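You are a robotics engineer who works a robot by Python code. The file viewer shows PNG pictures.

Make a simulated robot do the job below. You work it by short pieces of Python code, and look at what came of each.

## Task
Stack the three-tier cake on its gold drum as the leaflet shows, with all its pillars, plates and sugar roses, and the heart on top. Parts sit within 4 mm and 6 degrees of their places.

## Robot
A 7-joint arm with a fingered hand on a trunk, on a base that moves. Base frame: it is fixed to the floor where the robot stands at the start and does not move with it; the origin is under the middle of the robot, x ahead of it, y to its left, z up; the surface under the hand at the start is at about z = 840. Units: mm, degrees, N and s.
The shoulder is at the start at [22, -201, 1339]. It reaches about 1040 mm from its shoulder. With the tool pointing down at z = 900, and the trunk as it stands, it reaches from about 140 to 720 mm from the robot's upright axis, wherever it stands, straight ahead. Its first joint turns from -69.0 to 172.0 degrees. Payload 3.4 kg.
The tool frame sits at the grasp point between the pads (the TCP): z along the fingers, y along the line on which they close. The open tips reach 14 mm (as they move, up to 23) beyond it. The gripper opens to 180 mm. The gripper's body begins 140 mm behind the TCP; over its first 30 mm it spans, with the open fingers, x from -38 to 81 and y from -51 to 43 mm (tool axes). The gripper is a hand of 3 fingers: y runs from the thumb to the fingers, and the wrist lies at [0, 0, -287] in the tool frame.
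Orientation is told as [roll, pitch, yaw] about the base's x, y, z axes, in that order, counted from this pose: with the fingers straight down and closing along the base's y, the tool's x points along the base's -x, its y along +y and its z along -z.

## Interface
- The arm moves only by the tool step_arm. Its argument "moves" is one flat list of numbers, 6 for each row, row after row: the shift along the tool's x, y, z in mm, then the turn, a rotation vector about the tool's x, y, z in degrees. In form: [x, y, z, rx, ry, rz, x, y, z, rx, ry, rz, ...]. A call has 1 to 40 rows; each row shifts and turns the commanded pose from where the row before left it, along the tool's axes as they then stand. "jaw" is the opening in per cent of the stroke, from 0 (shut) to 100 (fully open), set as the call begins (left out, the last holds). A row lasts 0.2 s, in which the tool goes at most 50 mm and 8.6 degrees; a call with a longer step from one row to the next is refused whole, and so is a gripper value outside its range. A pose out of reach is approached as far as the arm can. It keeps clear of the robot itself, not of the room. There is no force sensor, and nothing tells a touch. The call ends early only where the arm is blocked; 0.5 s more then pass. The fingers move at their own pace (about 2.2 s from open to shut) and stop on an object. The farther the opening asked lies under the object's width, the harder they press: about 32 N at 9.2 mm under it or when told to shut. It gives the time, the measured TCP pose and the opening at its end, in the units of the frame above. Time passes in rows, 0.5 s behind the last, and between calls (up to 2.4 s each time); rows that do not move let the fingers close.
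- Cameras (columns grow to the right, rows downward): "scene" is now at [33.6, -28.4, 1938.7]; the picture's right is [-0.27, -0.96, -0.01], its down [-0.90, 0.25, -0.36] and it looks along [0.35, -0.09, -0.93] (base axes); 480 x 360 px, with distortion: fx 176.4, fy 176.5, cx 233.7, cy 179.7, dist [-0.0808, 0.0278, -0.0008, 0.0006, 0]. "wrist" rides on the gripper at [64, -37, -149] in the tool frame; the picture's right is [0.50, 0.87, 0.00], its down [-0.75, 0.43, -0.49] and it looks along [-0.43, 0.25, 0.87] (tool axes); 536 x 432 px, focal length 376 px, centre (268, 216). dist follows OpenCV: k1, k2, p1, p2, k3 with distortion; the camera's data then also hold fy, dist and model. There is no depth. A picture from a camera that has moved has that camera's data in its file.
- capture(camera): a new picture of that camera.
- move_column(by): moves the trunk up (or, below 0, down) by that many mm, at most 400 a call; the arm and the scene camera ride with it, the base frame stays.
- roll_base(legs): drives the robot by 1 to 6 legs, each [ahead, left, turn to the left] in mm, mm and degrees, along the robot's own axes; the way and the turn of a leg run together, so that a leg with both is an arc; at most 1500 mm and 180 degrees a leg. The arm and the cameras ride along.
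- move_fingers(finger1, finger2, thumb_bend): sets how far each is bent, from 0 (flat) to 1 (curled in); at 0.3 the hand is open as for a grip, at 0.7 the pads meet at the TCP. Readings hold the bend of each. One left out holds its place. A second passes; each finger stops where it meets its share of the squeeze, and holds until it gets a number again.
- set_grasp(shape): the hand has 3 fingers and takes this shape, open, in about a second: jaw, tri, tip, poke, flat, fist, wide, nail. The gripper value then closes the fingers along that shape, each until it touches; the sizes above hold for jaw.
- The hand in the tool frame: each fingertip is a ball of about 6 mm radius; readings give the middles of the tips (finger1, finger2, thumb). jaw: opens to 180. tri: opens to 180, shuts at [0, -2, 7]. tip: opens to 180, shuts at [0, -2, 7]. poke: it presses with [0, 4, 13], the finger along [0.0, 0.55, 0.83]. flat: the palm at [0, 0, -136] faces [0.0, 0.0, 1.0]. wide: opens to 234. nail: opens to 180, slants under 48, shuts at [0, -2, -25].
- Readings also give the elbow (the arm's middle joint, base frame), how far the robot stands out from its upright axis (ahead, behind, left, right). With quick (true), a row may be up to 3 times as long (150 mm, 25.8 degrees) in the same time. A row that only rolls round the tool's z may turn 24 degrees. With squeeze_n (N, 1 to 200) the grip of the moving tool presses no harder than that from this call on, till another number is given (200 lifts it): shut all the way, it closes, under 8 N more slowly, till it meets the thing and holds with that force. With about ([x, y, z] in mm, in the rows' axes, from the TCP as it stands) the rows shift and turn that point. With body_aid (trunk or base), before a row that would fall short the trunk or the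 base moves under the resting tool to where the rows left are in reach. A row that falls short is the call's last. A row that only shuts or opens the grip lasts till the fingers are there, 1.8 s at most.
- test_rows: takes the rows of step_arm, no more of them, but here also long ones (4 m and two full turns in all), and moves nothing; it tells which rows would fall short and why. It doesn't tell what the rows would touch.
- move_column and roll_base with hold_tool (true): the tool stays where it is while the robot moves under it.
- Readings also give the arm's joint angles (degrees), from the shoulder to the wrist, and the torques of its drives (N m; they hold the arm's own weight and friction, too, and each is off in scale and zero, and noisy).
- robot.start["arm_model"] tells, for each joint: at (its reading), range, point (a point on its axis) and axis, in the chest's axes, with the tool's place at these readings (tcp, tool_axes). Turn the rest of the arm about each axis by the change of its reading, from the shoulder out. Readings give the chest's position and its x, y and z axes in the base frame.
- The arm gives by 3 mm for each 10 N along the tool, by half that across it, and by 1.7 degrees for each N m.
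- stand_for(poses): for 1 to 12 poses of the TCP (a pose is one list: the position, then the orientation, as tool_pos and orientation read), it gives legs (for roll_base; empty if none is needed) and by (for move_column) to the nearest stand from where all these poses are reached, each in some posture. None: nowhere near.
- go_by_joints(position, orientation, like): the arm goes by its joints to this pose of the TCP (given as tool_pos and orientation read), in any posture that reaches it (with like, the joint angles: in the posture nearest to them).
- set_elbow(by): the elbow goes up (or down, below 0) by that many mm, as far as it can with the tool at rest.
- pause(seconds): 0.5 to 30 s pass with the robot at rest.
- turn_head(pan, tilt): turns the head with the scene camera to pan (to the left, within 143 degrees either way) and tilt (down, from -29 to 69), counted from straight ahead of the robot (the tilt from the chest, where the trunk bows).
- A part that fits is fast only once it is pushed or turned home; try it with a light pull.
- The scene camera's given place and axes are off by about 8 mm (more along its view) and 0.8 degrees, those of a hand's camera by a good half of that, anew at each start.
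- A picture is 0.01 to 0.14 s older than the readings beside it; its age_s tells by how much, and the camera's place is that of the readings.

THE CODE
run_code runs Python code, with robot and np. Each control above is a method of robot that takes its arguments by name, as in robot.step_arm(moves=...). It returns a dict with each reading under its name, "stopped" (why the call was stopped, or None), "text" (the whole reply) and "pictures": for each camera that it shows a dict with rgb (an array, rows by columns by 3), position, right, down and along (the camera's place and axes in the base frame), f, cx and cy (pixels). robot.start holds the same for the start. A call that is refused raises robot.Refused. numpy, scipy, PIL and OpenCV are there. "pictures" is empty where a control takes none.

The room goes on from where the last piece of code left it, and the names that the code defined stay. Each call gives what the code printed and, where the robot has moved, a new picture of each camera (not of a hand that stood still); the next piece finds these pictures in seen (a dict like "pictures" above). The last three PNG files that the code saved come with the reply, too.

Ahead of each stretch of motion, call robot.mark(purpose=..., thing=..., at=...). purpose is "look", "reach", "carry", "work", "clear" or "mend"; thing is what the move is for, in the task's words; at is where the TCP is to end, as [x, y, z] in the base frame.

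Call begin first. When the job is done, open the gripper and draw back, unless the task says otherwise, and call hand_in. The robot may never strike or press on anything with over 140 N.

Request:
begin()

```text
The code runs in /workdir/runs/start0.
time_s: 0.0
tool_pos: [300.0, -571.7, 1159.8]
orientation: [-0.1, 0.1, 0.2]
opening: 179.9
shape: jaw
bend: [0.3, 0.3, 0.3]
fingertips: [[83.4, 48.0, 7.5], [-82.2, 47.7, 7.0], [-0.1, -95.9, 6.9]]
joint angles: [70.3, 108.7, -56.1, 123.3, 103.1, -98.9, -72.5]
joint torques: [2.81, 7.62, 10.42, -1.64, -0.78, -0.1, 0.0]
elbow: [-63.8, -572.4, 1389.8]
trunk travel left (down, up): [-444.0, 98.0]
robot x, y, heading: [-0.2, 0.6, 0.1]
stands out: [392.0, 258.0, 239.0, 675.0]
chest position: [2.8, -9.4, 1339.1]
chest axes: [[1.0, 0.0, -0.0061], [0.0, 1.0, 0.0064], [0.0061, -0.0064, 1.0]]
head pan, tilt: [-15.6, 68.8]
at 0 s; pictures: scene, wrist
```

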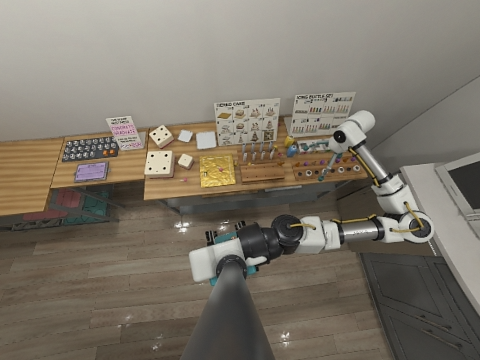

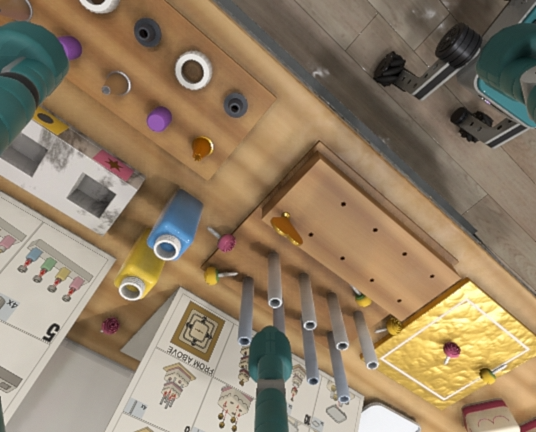

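```python
import numpy as np, cv2, json
from PIL import Image
print(robot.start.keys())
for k,v in robot.start.items():
    if k not in('pictures','text'): print(k,v)
for n,p in robot.start['pictures'].items():
    print(n,{k:v for k,v in p.items() if k!='rgb'})
s=robot.start['pictures']['scene']['rgb']
Image.fromarray(s).crop((130,80,380,205)).resize((1500,750),Image.LANCZOS).save('a.png')
w=robot.start['pictures']['wrist']['rgb']
Image.fromarray(w).resize((1340,1080),Image.LANCZOS).save('b.png')
```

```text
dict_keys(['stopped', 'text', 'time_s', 'tool_pos', 'orientation', 'opening', 'shape', 'bend', 'fingertips', 'joint angles', 'joint torques', 'elbow', 'trunk travel left (down, up)', 'robot x, y, heading', 'stands out', 'chest position', 'chest axes', 'head pan, tilt', 'pictures', 'arm_model'])
stopped None
time_s 0.0
tool_pos [300.0, -571.7, 1159.8]
orientation [-0.1, 0.1, 0.2]
opening 179.9
shape jaw
bend [0.3, 0.3, 0.3]
fingertips [[83.4, 48.0, 7.5], [-82.2, 47.7, 7.0], [-0.1, -95.9, 6.9]]
joint angles [70.3, 108.7, -56.1, 123.3, 103.1, -98.9, -72.5]
joint torques [2.81, 7.62, 10.42, -1.64, -0.78, -0.1, 0.0]
elbow [-63.8, -572.4, 1389.8]
trunk travel left (down, up) [-444.0, 98.0]
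robot x, y, heading [-0.2, 0.6, 0.1]
stands out [392.0, 258.0, 239.0, 675.0]
chest position [2.8, -9.4, 1339.1]
chest axes [[1.0, 0.0, -0.0061], [0.0, 1.0, 0.0064], [0.0061, -0.0064, 1.0]]
head pan, tilt [-15.6, 68.8]
arm_model {'at': [70.29, 108.66, -56.09, 123.33, 103.14, -98.94, -72.53], 'range': [[-66.0, 170.0], [-23.0, 147.0], [-147.0, 147.0], [2.0, 144.0], [-164.0, 164.0], [-115.0, 115.0], [-172.0, 172.0]], 'point': [[19.1, -117.5, 1.3], [19.1, -192.4, 1.8], [-15.7, -301.7, 14.9], [-67.1, -565.2, 54.0], [48.2, -561.2, 79.5], [295.5, -552.1, 118.4], [295.8, -552.8, 63.4]], 'axis': [[0.0, -1.0, 0.0064], [-0.3365, -0.006, -0.9416], [-0.3013, -0.9467, 0.1137], [-0.2185, 0.1846, 0.9582], [0.941, 0.2997, 0.1568], [0.3012, -0.9534, 0.015], [0.0058, -0.0139, -0.9999]], 'slides': [False, False, False, False, False, False, False], 'tcp': [297.1, -556.1, -168.8], 'tool_axes': [[-1.0, -0.0011, -0.0058], [-0.0011, 0.9999, -0.0139], [0.0058, -0.0139, -0.9999]]}
scene {'position': array([  33.6,  -28.4, 1938.7]), 'right': array([-0.2688, -0.9632, -0.0059]), 'down': array([-0.898 ,  0.2528, -0.3601]), 'along': array([ 0.3484, -0.0915, -0.9329]), 'f': 176.4, 'cx': 233.7, 'cy': 179.7, 'fy': 176.5, 'dist': array([-0.0808,  0.0278, -0.0008,  0.0006,  0.    ]), 'model': 'radial', 'age_s': 0.024}
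wrist {'position': array([ 235.7, -607.8, 1308.7]), 'right': array([-0.5011,  0.8655, -0.0012]), 'down': array([0.753 , 0.4366, 0.4923]), 'along': array([ 0.4265,  0.2458, -0.8704]), 'f': 376.5, 'cx': 268.0, 'cy': 216.0, 'age_s': 0.055}
at 0 s; pictures: a.png, b.png
```

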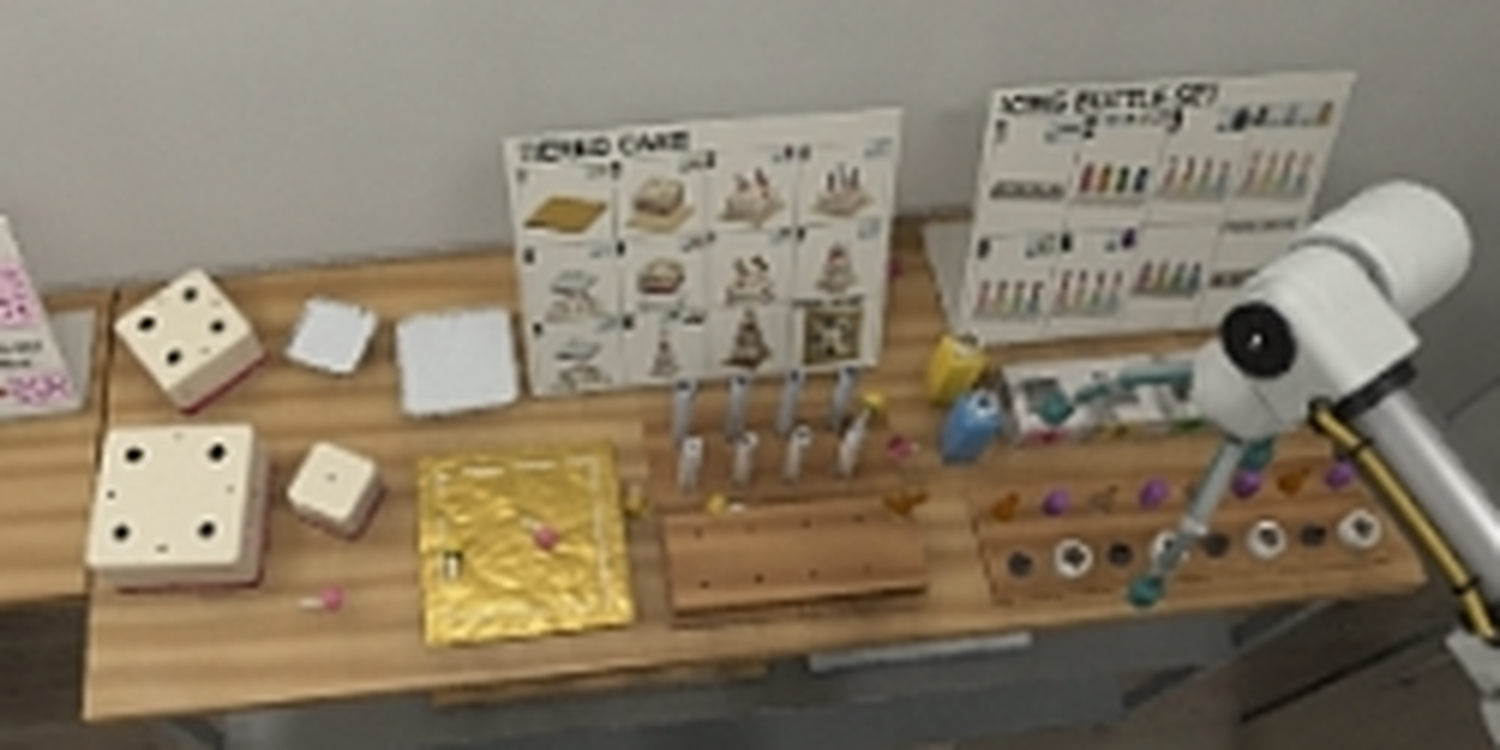

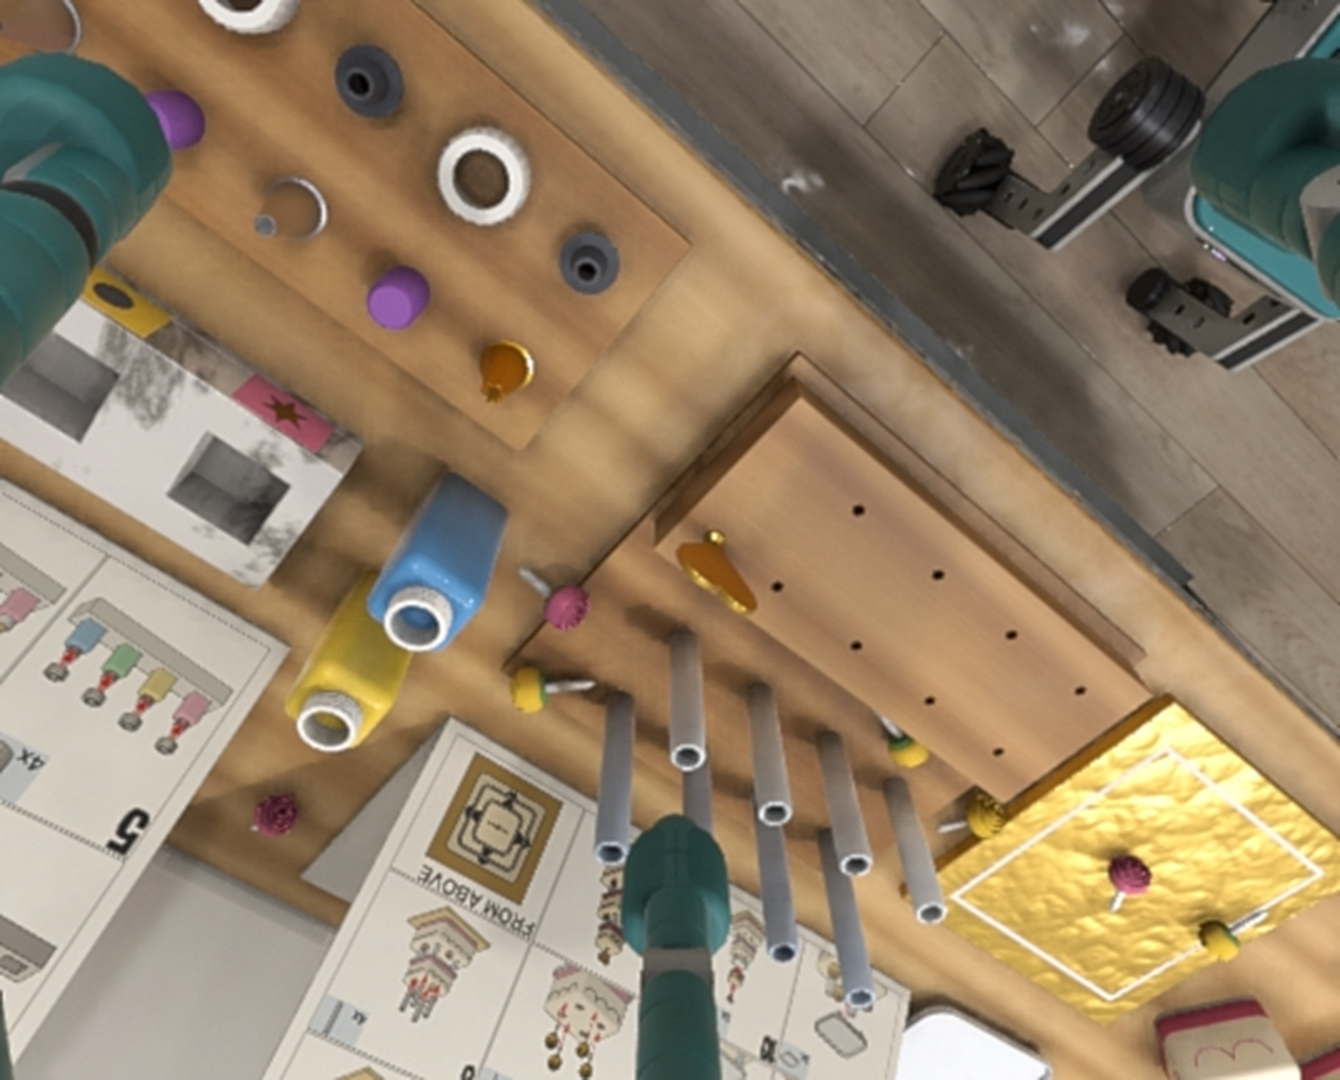

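```python
from scipy.spatial.transform import Rotation as Rot, Slerp
from scipy.optimize import least_squares
import pickle
np.set_printoptions(precision=1,suppress=True,linewidth=160)
R0=np.diag([-1.,1,-1])
def RofO(o): return Rot.from_euler('xyz',o,degrees=True).as_matrix()@R0
def OofR(R): return Rot.from_matrix(R@R0.T).as_euler('xyz',degrees=True)
def Kof(p):
    return np.array([[p['f'],0,p['cx']],[0,p.get('fy',p['f']),p['cy']],[0,0,1.]]), np.array(p.get('dist',np.zeros(5)),float)
def Rc(p):
    M=np.array([p['right'],p['down'],p['along']],float).T
    U,_,Vt=np.linalg.svd(M); return U@Vt
def ray(p,uv):
    K,d=Kof(p)
    xy=cv2.undistortPointsIter(np.array(uv,float).reshape(-1,1,2),K,d,None,None,(3,50,1e-9)).reshape(-1,2)
    v=np.c_[xy,np.ones(len(xy))]@Rc(p).T
    return v/np.linalg.norm(v,axis=1,keepdims=True)
def back(p,uv,z):
    v=ray(p,uv); c=np.array(p['position'],float)
    o=c+v*((z-c[2])/v[:,2])[:,None]
    return o[0] if np.ndim(uv)==1 else o
def proj(p,X):
    K,d=Kof(p); Xc=(np.atleast_2d(np.array(X,float))-p['position'])@Rc(p)
    uv=cv2.projectPoints(Xc.reshape(-1,1,3),np.zeros(3),np.zeros(3),K,d)[0].reshape(-1,2)
    return uv[0] if np.ndim(X)==1 else uv
def tri(obs):
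    A=np.zeros((3,3));b=np.zeros(3)
    for p,uv in obs:
        v=ray(p,uv)[0];M=np.eye(3)-np.outer(v,v);A+=M;b+=M@p['position']
    X=np.linalg.solve(A,b)
    return X,[np.round(proj(p,X)-uv,1) for p,uv in obs]
def ortho(p,z,x0,x1,y0,y1,s=2):
    # top view: up = +x, left = +y
    xs=np.arange(x1,x0,-1/s);ys=np.arange(y1,y0,-1/s)
    X,Y=np.meshgrid(xs,ys,indexing='ij')
    uv=proj(p,np.c_[X.ravel(),Y.ravel(),np.full(X.size,z)]).reshape(*X.shape,2).astype(np.float32)
    return cv2.remap(p['rgb'],uv[...,0],uv[...,1],cv2.INTER_CUBIC)
def orthog(p,z,x0,x1,y0,y1,s=2,g=50):
    im=ortho(p,z,x0,x1,y0,y1,s).copy()
    for x in np.arange(np.ceil(x0/g)*g,x1,g):
        r=int(round((x1-x)*s)); cv2.line(im,(0,r),(12,r),(255,0,0),1); cv2.putText(im,'%d'%x,(14,r+4),0,0.4,(255,0,0),1)
        for y in np.arange(np.ceil(y0/g)*g,y1,g):
            c=int(round((y1-y)*s)); cv2.drawMarker(im,(c,r),(0,0,255),cv2.MARKER_CROSS,6,1)
    for y in np.arange(np.ceil(y0/g)*g,y1,g):
        c=int(round((y1-y)*s)); cv2.line(im,(c,0),(c,12),(255,0,0),1); cv2.putText(im,'%d'%y,(c-14,25),0,0.4,(255,0,0),1)
    return im
def save(im,n): Image.fromarray(np.ascontiguousarray(im)).save(n)
def crop(p,u0,v0,u1,v1,s=4,g=20,pts=None):
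    im=p['rgb'] if isinstance(p,dict) else p
    M=np.array([[s,0,-u0*s],[0,s,-v0*s]],float)
    o=cv2.warpAffine(im,M,(int((u1-u0)*s),int((v1-v0)*s)),flags=cv2.INTER_CUBIC)
    if g:
        for u in range(int(np.ceil(u0/g)*g),int(u1),g):
            c=int((u-u0)*s);cv2.line(o,(c,0),(c,8),(255,0,0),1);cv2.putText(o,str(u),(c-12,20),0,0.4,(255,0,0),1)
        for v in range(int(np.ceil(v0/g)*g),int(v1),g):
            r=int((v-v0)*s);cv2.line(o,(0,r),(8,r),(255,0,0),1);cv2.putText(o,str(v),(10,r+4),0,0.4,(255,0,0),1)
    if pts is not None:
        for q in np.atleast_2d(pts):
            cv2.drawMarker(o,(int(round((q[0]-u0)*s)),int(round((q[1]-v0)*s))),(0,255,0),cv2.MARKER_CROSS,7,1)
    return o
S0=robot.start['pictures']['scene'];W0=robot.start['pictures']['wrist']
save(orthog(S0,840,200,750,-750,400,1.4),'a.png')
save(orthog(W0,840,200,750,-750,150,1.6),'b.png')
print([m for m in dir(robot) if not m.startswith('_')])
```

```text
['Refused', 'start']
at 0 s; pictures: a.png, b.png
```

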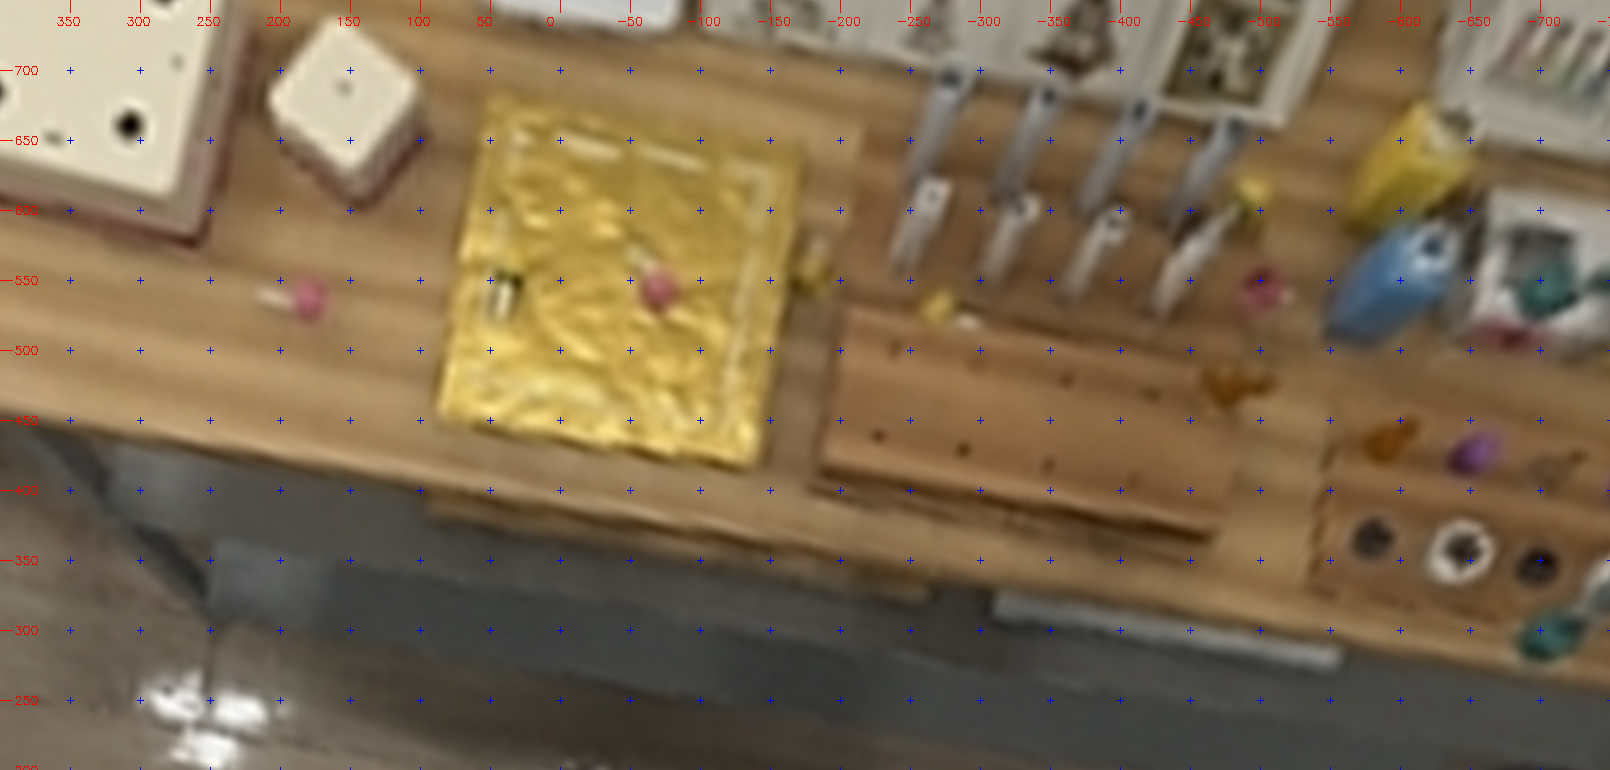

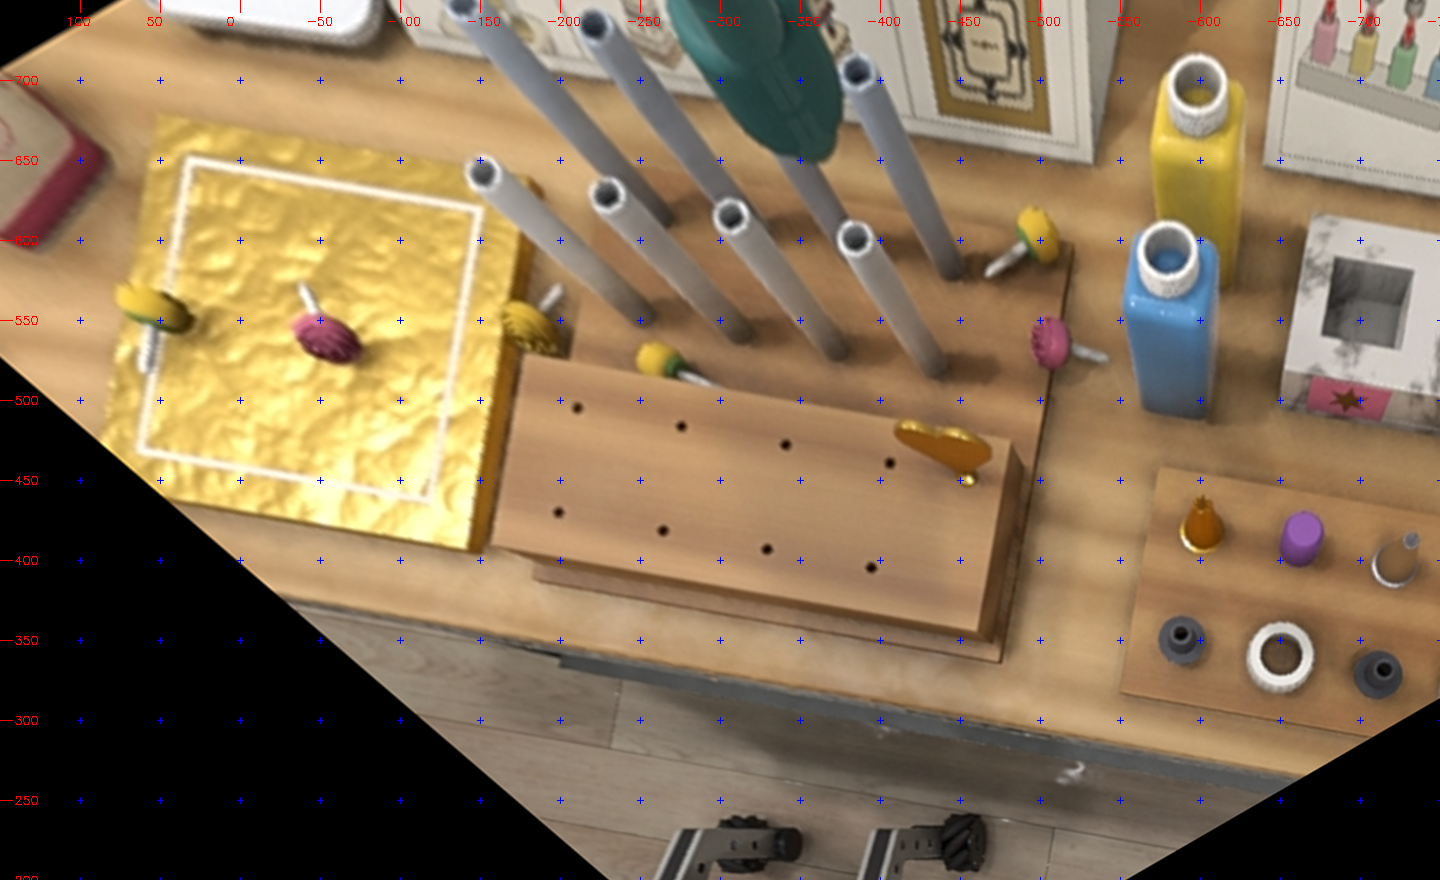

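```python
save(orthog(S0,840,250,1100,-750,550,1.2),'a.png')
save(crop(S0,135,90,300,200,9,10),'b.png')
save(crop(W0,100,240,400,432,5,20),'c.png')
for uv in [(395,65),(470,120),(420,95),(490,145),(455,40)]:
    print(back(W0,uv,50))
```

```text
[ 183.3 -180.6   50. ]
[192.4 148.5  50. ]
[214.  -51.5  50. ]
[221.5 271.9  50. ]
[ 36.4 -68.8  50. ]
at 0 s; pictures: a.png, b.png, c.png
```

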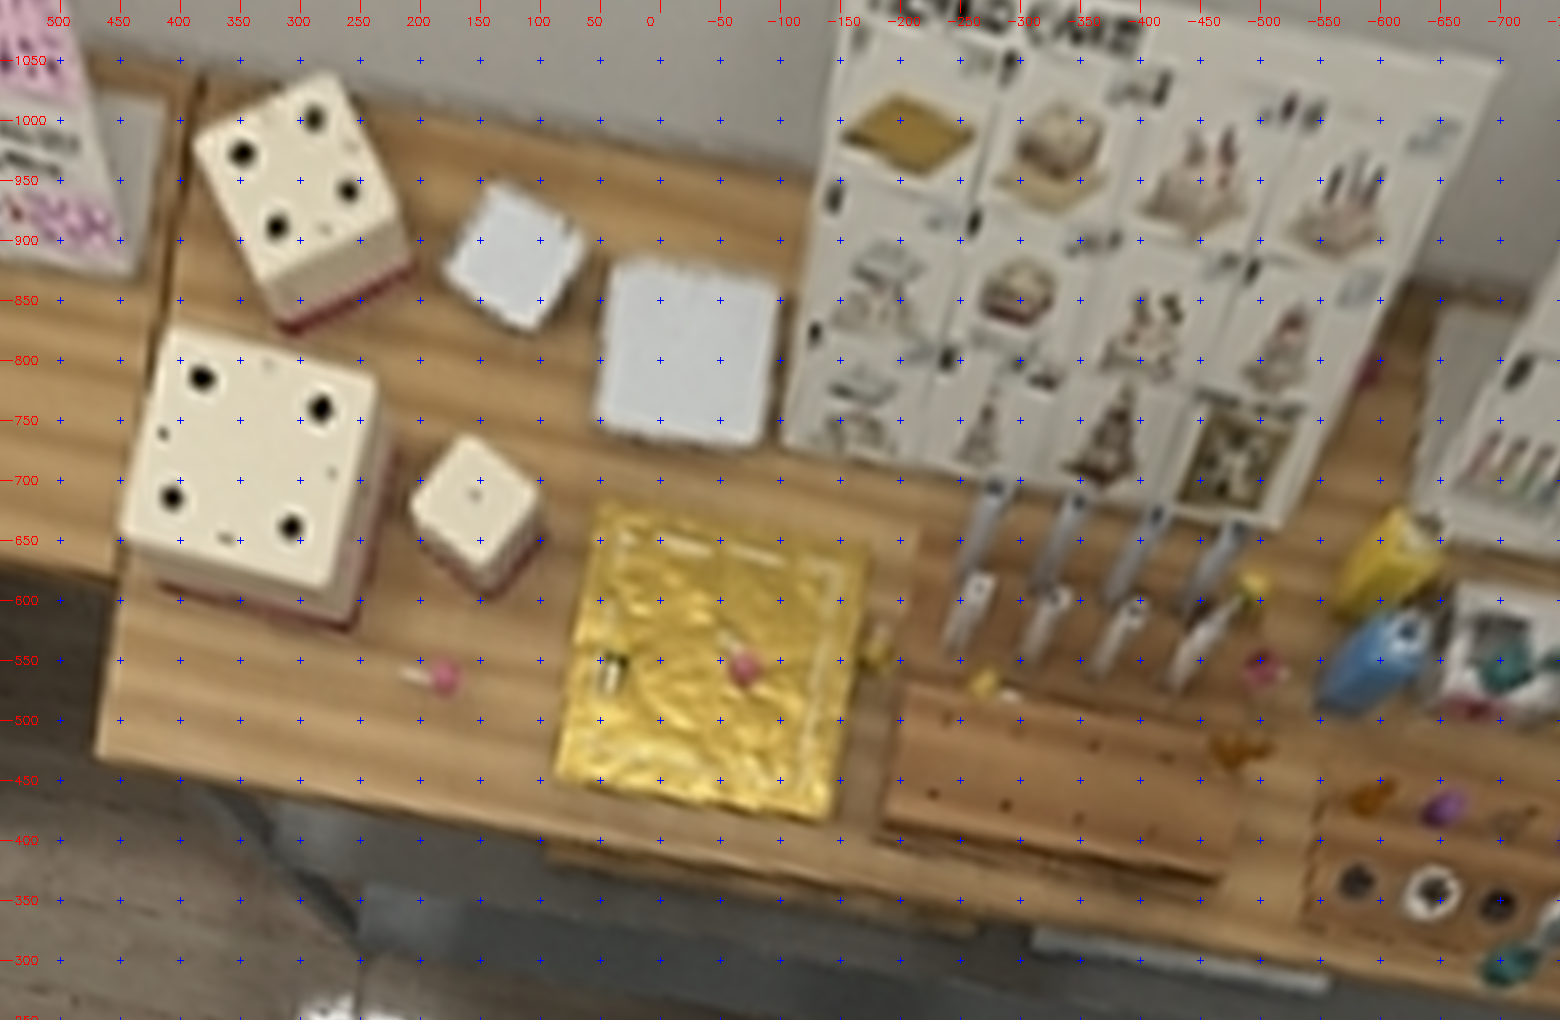

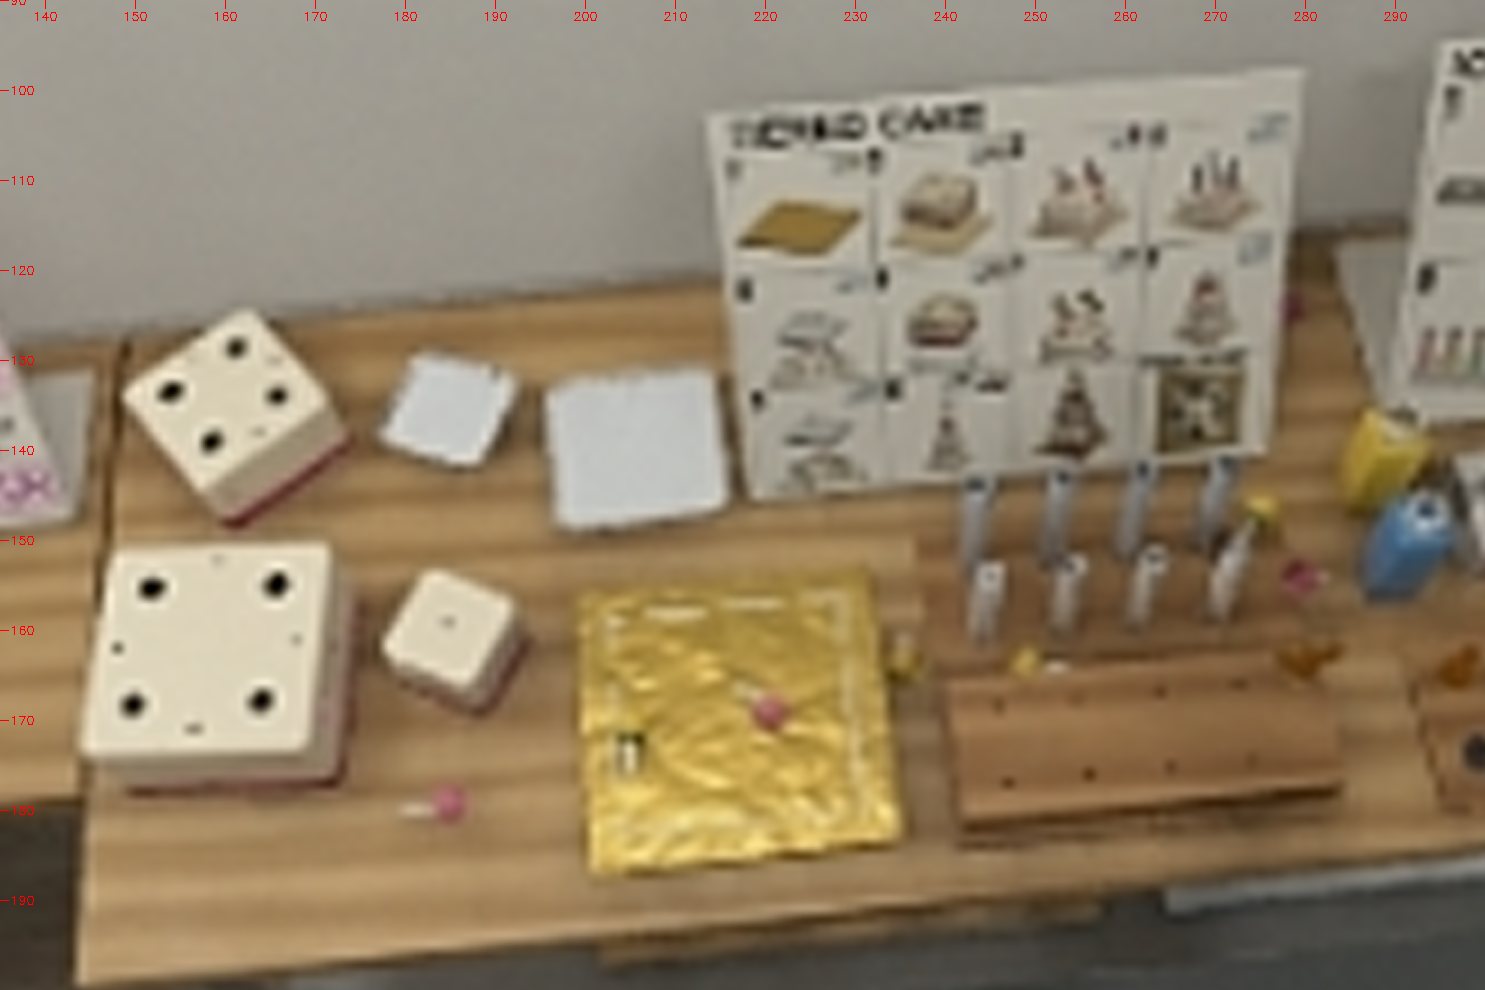

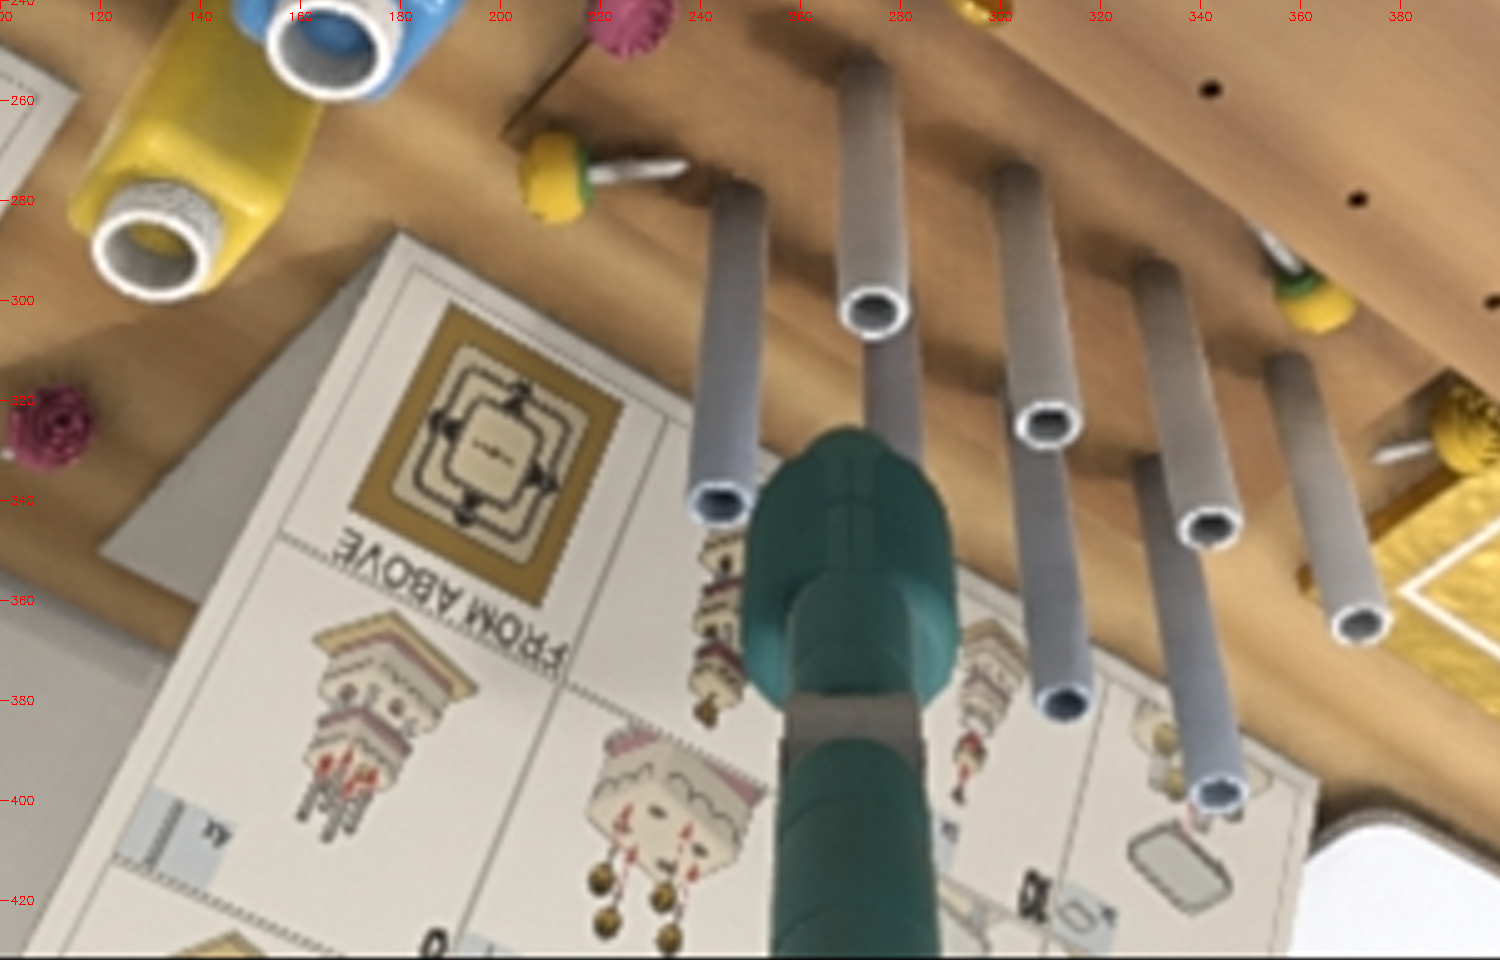

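```python
AM=robot.start['arm_model']
ST={k:v for k,v in robot.start.items()}
Rt0=RofO(ST['orientation']); 
CR=Rt0.T@Rc(W0); CP=Rt0.T@(W0['position']-np.array(ST['tool_pos']))
print(CR.round(3).tolist(),CP)
def upd(r,show=True):
    global ST
    ST.update({k:v for k,v in r.items() if k!='pictures'})
    if show: print('t',r.get('time_s'),'pos',r.get('tool_pos'),'ori',r.get('orientation'),'open',r.get('opening'),'stop',r.get('stopped'),'\n  q',r.get('joint angles'),'bend',r.get('bend'))
    return r
def cur(): return np.array(ST['tool_pos'],float),RofO(ST['orientation'])
def rows_from(poses,p0,Ra):
    out=[]
    for p,R in poses:
        out+=list(Ra.T@(p-p0))+list(Rot.from_matrix(Ra.T@R).as_rotvec(degrees=True)); p0,Ra=p,R
    return [float(round(x,3)) for x in out]
def seg(p0,Ra,p1,Rb,v=40,w=8):
    ang=np.degrees(Rot.from_matrix(Ra.T@Rb).magnitude())
    n=int(max(1,np.ceil(np.linalg.norm(p1-p0)/v),np.ceil(ang/w)))
    sl=Slerp([0,1],Rot.from_matrix([Ra,Rb]))
    return [(p0+(p1-p0)*t,sl(t).as_matrix()) for t in np.arange(1,n+1)/n]
def path(wps,start=None):
    p0,Ra=start or cur(); out=[]
    for wp in wps:
        p1=np.array(wp[0],float);Rb=Ra if wp[1] is None else wp[1]
        out+=seg(p0,Ra,p1,Rb,*wp[2:]);p0,Ra=p1,Rb
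    return out
def test(wps):
    p0,Ra=cur(); r=robot.test_rows(moves=rows_from([(np.array(w[0],float),w[1]) for w in wps],p0,Ra)); print(r['text']); return r
def campose(c,along,downhint):
    a=np.array(along,float);a/=np.linalg.norm(a);d=np.array(downhint,float);d-=a*(d@a);d/=np.linalg.norm(d)
    R=np.c_[np.cross(d,a),d,a]@CR.T
    return np.array(c)-R@CP,R
def wcam(p,R):
    M=R@CR
    return dict(position=p+R@CP,right=M[:,0],down=M[:,1],along=M[:,2],f=376.5,cx=268.,cy=216.)
AX=np.array(AM['axis']);AX/=np.linalg.norm(AX,axis=1,keepdims=True);PT=np.array(AM['point']);Q0=np.array(AM['at']);RG=np.array(AM['range'])
def fk(q,full=False):
    R=np.eye(3);t=np.zeros(3);ax=[];pt=[]
    for i in range(7):
        ax.append(R@AX[i]);pt.append(R@PT[i]+t)
        Ri=Rot.from_rotvec(AX[i]*np.radians(q[i]-Q0[i])).as_matrix()
        t=t+R@(PT[i]-Ri@PT[i]);R=R@Ri
    p=R@np.array(AM['tcp'])+t;Rr=R@np.array(AM['tool_axes']).T
    return (p,Rr,np.array(ax),np.array(pt)) if full else (p,Rr)
C=np.array(ST['chest axes']).T
p,R=fk(Q0);print(C@p+ST['chest position'],OofR(C@R))
# leaflet corners
for uv in [(218,145.5),(275.5,140)]: print(back(S0,uv,840))
print(back(W0,(180,286),840),back(W0,(364,395),840))
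for z in (1060,1080,1100): 
    a,b=back(S0,(213.5,103),z),back(S0,(280,97.7),z);print(a,b,np.linalg.norm(a-b))
az=np.radians(-10);el=np.radians(40)
d=np.array([np.cos(az)*np.cos(el),np.sin(az)*np.cos(el),-np.sin(el)])
c=np.array([770,-328,965])-385*d
el2=np.radians(34.5);d2=np.array([np.cos(az)*np.cos(el2),np.sin(az)*np.cos(el2),-np.sin(el2)])
pL,RL=campose(c,d2,[0,0,1]);print(pL,OofR(RL), [pL+RL@np.array(t) for t in ST['fingertips']])
print(proj(wcam(pL,RL),[[730,-100,840],[655,-530,840],[885,-125,1094],[810,-555,1094]]))
test([(pL,RL)])
```

```text
[[0.498, -0.754, -0.429], [0.867, 0.433, 0.246], [0.001, -0.494, 0.869]] [  64.7  -36.1 -148.7]
[ 298.9 -564.4 1164.9] [-0.4  0.   0.1]
[730.5 -98.  840. ]
[ 662.  -516.4  840. ]
[ 647.2 -532.7  840. ] [ 719.2 -111.6  840. ]
[ 914.9 -131.7 1060. ] [ 841.3 -568.3 1060. ] 442.7562787733724
[ 894.9 -129.3 1080. ] [ 823. -556. 1080.] 432.67874881380993
[ 874.8 -127.  1100. ] [ 804.6 -543.7 1100. ] 422.60121885424763
[ 609.  -300.4 1111. ] [ 13.6 -22.2 -42.5] [array([ 583.7, -211.5, 1083.1]), array([ 696.3, -315.4, 1146.2]), array([ 555.3, -375.4, 1083.9])]
[[478.6  37.3]
 [ 56.5  38. ]
 [489.1 330.2]
 [ 50.6 330.5]]
every row is in reach
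fingertips at the last pose, as now bent (base frame): [[583.0, -210.0, 1085.0], [696.0, -315.0, 1148.0], [554.0, -374.0, 1085.0]]
at 0 s; pictures: scene, wrist
```

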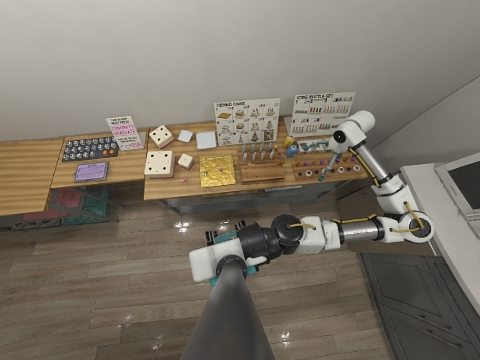

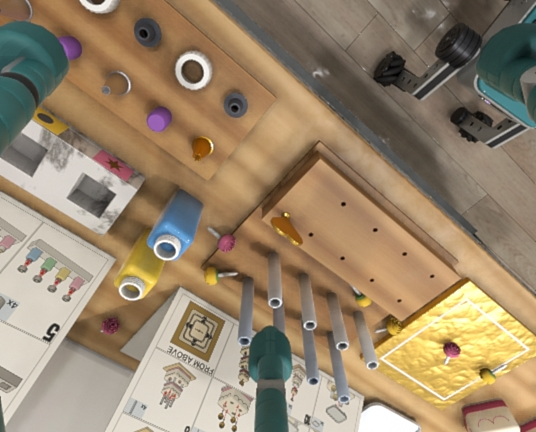

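```python
el2=np.radians(37.5);d2=np.array([np.cos(az)*np.cos(el2),np.sin(az)*np.cos(el2),-np.sin(el2)])
pL,RL=campose(c,d2,[0,0,1])
PICS={}
def go(wps,name=None,**kw):
    ps=path(wps); p0,Ra=cur(); rows=rows_from(ps,p0,Ra)
    for i in range(0,len(rows),240):
        r=robot.step_arm(moves=rows[i:i+240],**kw); upd(r)
        if r['stopped']: break
    p,R=cur(); print('  err',p-ps[-1][0],Rot.from_matrix(R@ps[-1][1].T).as_rotvec(degrees=True))
    if name: PICS[name]=r['pictures']
    return r
robot.mark(purpose='look',thing='leaflet',at=pL.round().tolist())
r=go([(pL,RL,45,8)],'leaf')
print(r['text'])
W=r['pictures']['wrist']
save(cv2.resize(W['rgb'][::-1,::-1],None,fx=3,fy=3,interpolation=cv2.INTER_CUBIC),'a.png')
```

```text
t 2.8 pos [604.9, -301.8, 1102.9] ori [11.8, -19.5, -41.9] open 179.9 stop None 
  q [69.1, 59.0, -62.4, 120.7, 64.0, -94.4, 5.0] bend [0.3, 0.3, 0.3]
  err [ 1.3 -2.3 -1.3] [0.1 0.2 0. ]
time_s: 2.8
tool_pos: [604.9, -301.8, 1102.9]
orientation: [11.8, -19.5, -41.9]
opening: 179.9
shape: jaw
bend: [0.3, 0.3, 0.3]
fingertips: [[83.4, 48.0, 7.5], [-82.2, 47.7, 7.0], [-0.1, -95.9, 6.9]]
joint angles: [69.1, 59.0, -62.4, 120.7, 64.0, -94.4, 5.0]
joint torques: [15.96, 5.33, 10.67, 1.77, -1.02, 0.12, -0.01]
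elbow: [234.4, -517.0, 1268.1]
joints allow a turn about the tool's z of: [180.0, -180.0]
trunk travel left (down, up): [-444.0, 98.0]
robot x, y, heading: [-0.1, 0.6, 0.1]
stands out: [704.0, 256.0, 239.0, 603.0]
chest position: [5.8, -6.3, 1337.1]
chest axes: [[1.0, 0.0001, -0.0081], [-0.0001, 1.0, 0.0048], [0.0081, -0.0048, 1.0]]
head pan, tilt: [-15.6, 68.8]
Traceback (most recent call last):
  File "code5", line 16, in <module>
    W=r['pictures']['wrist']
      ~~~~~~~~~~~~~^^^^^^^^^
KeyError: 'wrist'
at 3 s; pictures: scene, wrist
```

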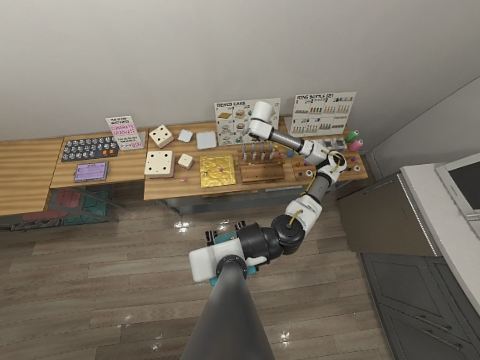

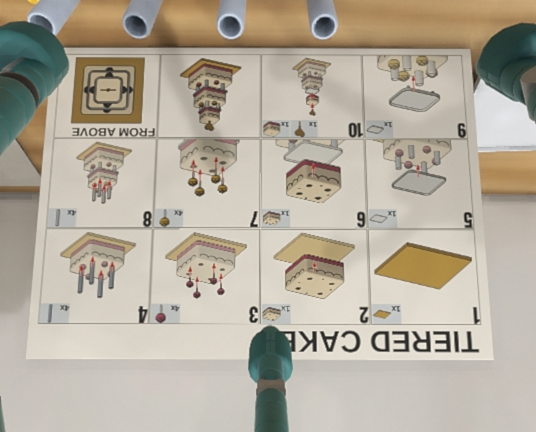

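```python
PICS['leaf']=dict(seen); W=seen['wrist']
print({k:v for k,v in W.items() if k!='rgb'})
im=W['rgb'][::-1,::-1].copy()
save(crop(im,40,100,500,205,4,0),'a.png')
save(crop(im,40,195,500,298,4,0),'b.png')
save(crop(im,40,290,500,390,4,0),'c.png')
```

```text
{'position': array([ 479.6, -279.7, 1214.3]), 'right': array([ 0.2,  1. , -0. ]), 'down': array([ 0.6, -0.1,  0.8]), 'along': array([ 0.8, -0.1, -0.6]), 'f': 376.5, 'cx': 268.0, 'cy': 216.0, 'age_s': 0.036}
at 3 s; pictures: a.png, b.png, c.png
```

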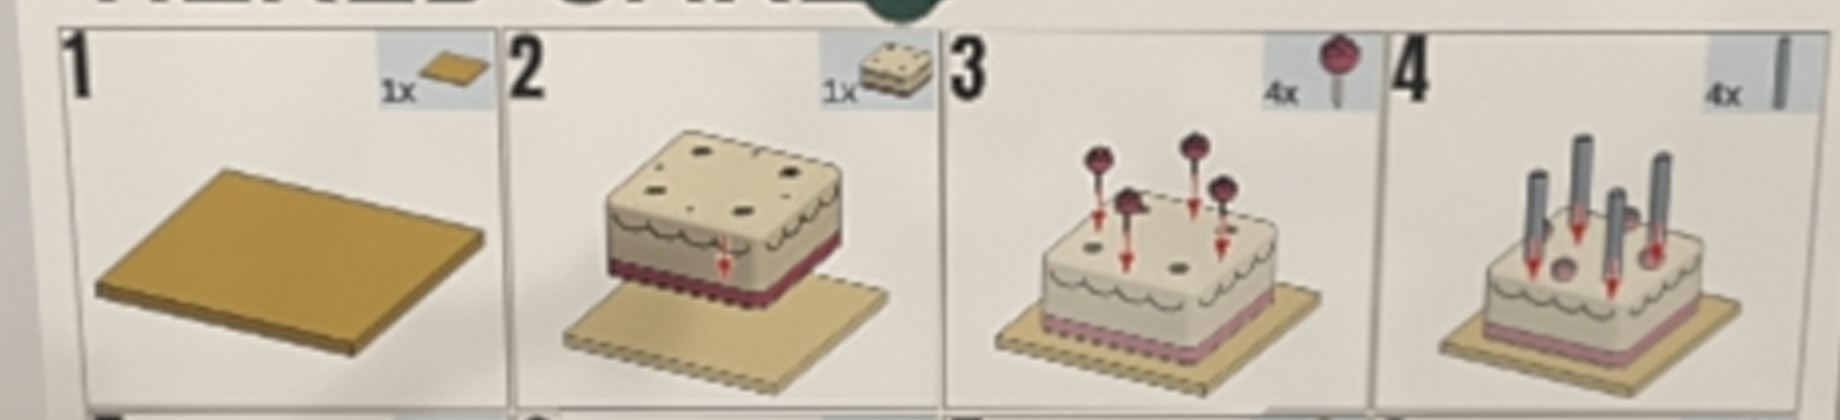

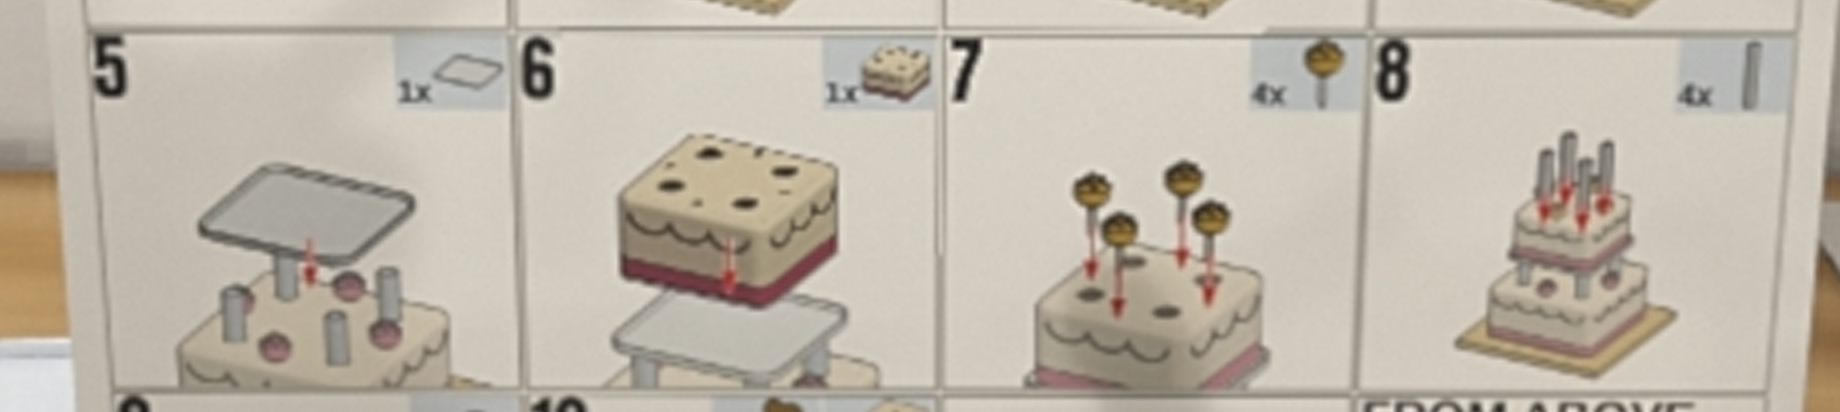

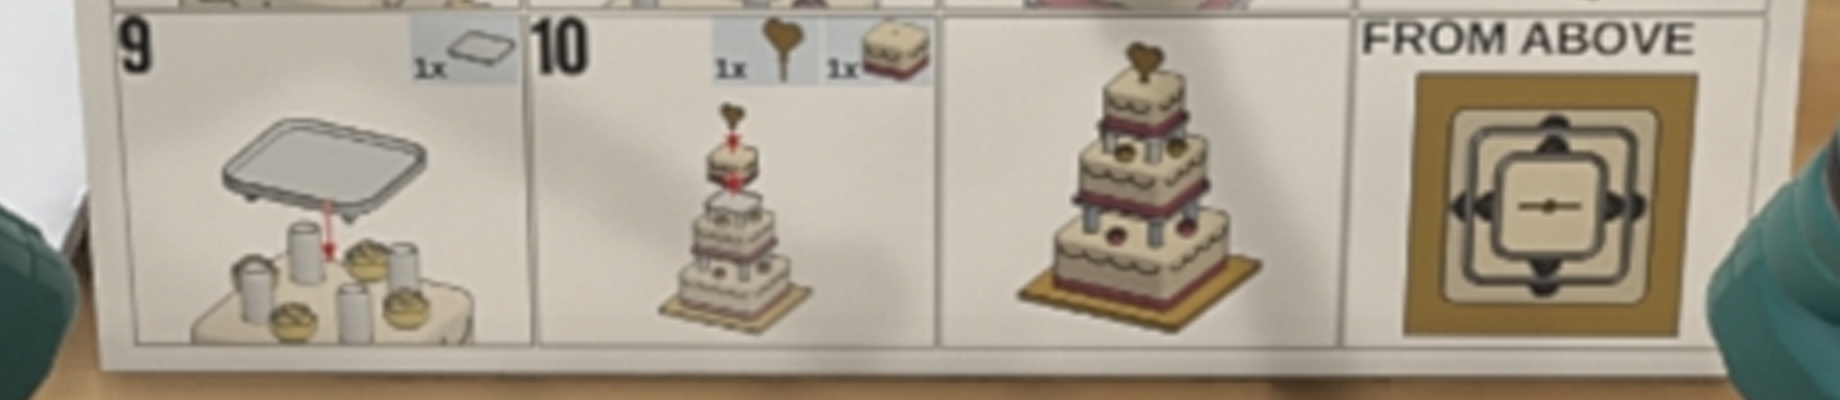

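```python
def unit(v): v=np.array(v,float); return v/np.linalg.norm(v)
def hv(a): a=np.radians(a); return np.array([np.cos(a),np.sin(a),0.])
UP=np.array([0,0,1.])
def Rty(yaw,tilt=0,az=0):
    # yaw the hand, then lean its z toward azimuth az by tilt
    return Rot.from_rotvec(np.cross(hv(az),UP)*np.radians(tilt)).as_matrix()@RofO([0,0,yaw])
LOG=[]
def snap(name,cam='wrist'):
    r=robot.capture(camera=cam); upd(r,False)
    p=r['pictures'][cam]; p=dict(p); p['tp'],p['tR']=cur(); p['tips']=np.array(ST['fingertips']); p['base']=ST['robot x, y, heading']; PICS[name]=p; return p
def go(wps,name=None,**kw):
    ps=path(wps); p0,Ra=cur(); rows=rows_from(ps,p0,Ra)
    for i in range(0,len(rows),240):
        r=robot.step_arm(moves=rows[i:i+240],**kw); upd(r)
        if r['stopped']: break
    p,R=cur(); print('  err',p-ps[-1][0],Rot.from_matrix(R@ps[-1][1].T).as_rotvec(degrees=True))
    if name: snap(name)
    return r
w=dict(W0);w['tp']=np.array(robot.start['tool_pos']);w['tR']=Rt0;w['tips']=np.array(robot.start['fingertips']);PICS['w0']=w
PICS['s1']=PICS['leaf']['scene']
snap('leaf'); print(ST['tool_pos'],ST['orientation'],ST['time_s'])
print(tri([(W0,(451.5,350)),(S0,(220.3,169))]))
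print(tri([(W0,(487.5,376)),(S0,(205,170))]))
R=Rty(-115,20,35);p=np.array([535,-55,866])-150*R[:,2]
print(p,OofR(R));test([(p,R)])
print(proj(wcam(p,R),[[535,-55,866],[555,50,866],[550,-180,855],[525,-265,855],[430,-210,870],[670,40,852],[445,80,852],[410,-145,852],[635,-175,852]]))
```

```text
[604.9, -301.8, 1102.9] [11.8, -19.5, -41.9] 2.8
(array([534.4, -67.9, 853.3]), [array([-1.1,  1.6]), array([0.1, 0.5])])
(array([551.9,  33.5, 856.8]), [array([-1.5,  2.3]), array([0.1, 0.7])])
[ 493.   -84.4 1007. ] [  10.3   17.2 -113.4]
every row is in reach
fingertips at the last pose, as now bent (base frame): [[568.0, -28.0, 1035.0], [505.0, -173.0, 986.0], [410.0, -37.0, 985.0]]
[[ 267.1  110.2]
 [ 301.7  -40.8]
 [ 271.7  249.5]
 [ 242.4  331. ]
 [ 136.6  300.3]
 [ 420.3   -0.4]
 [ 137.3 -116.5]
 [ 106.   219.8]
 [ 352.   237.8]]
at 3 s; pictures: scene, wrist
```

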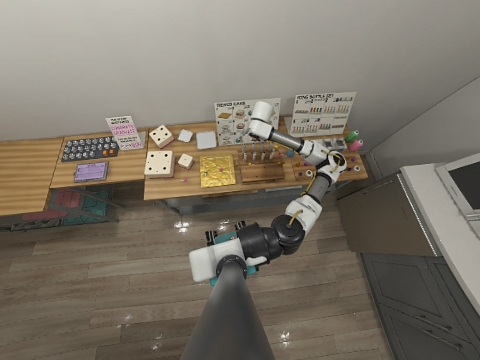

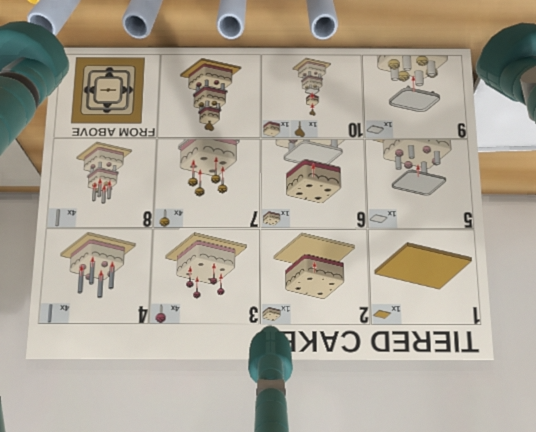

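```python
R=Rty(-115,15,35);p=np.array([500,-25,1040.])
robot.mark(purpose='reach',thing='pink sugar rose on the drum',at=p.tolist())
go([(p,R,40,8)],'d1')
W=PICS['d1'];save(crop(W,0,0,536,432,3,20),'a.png')
```

```text
t 6.2 pos [500.5, -20.3, 1042.6] ori [8.1, 12.8, -113.9] open 179.9 stop None 
  q [63.8, 33.5, -67.2, 128.6, 64.1, -100.1, 110.1] bend [0.3, 0.3, 0.3]
  err [0.5 4.7 2.6] [-0.3 -0.4  0.1]
at 6 s; pictures: scene, wrist, a.png
```

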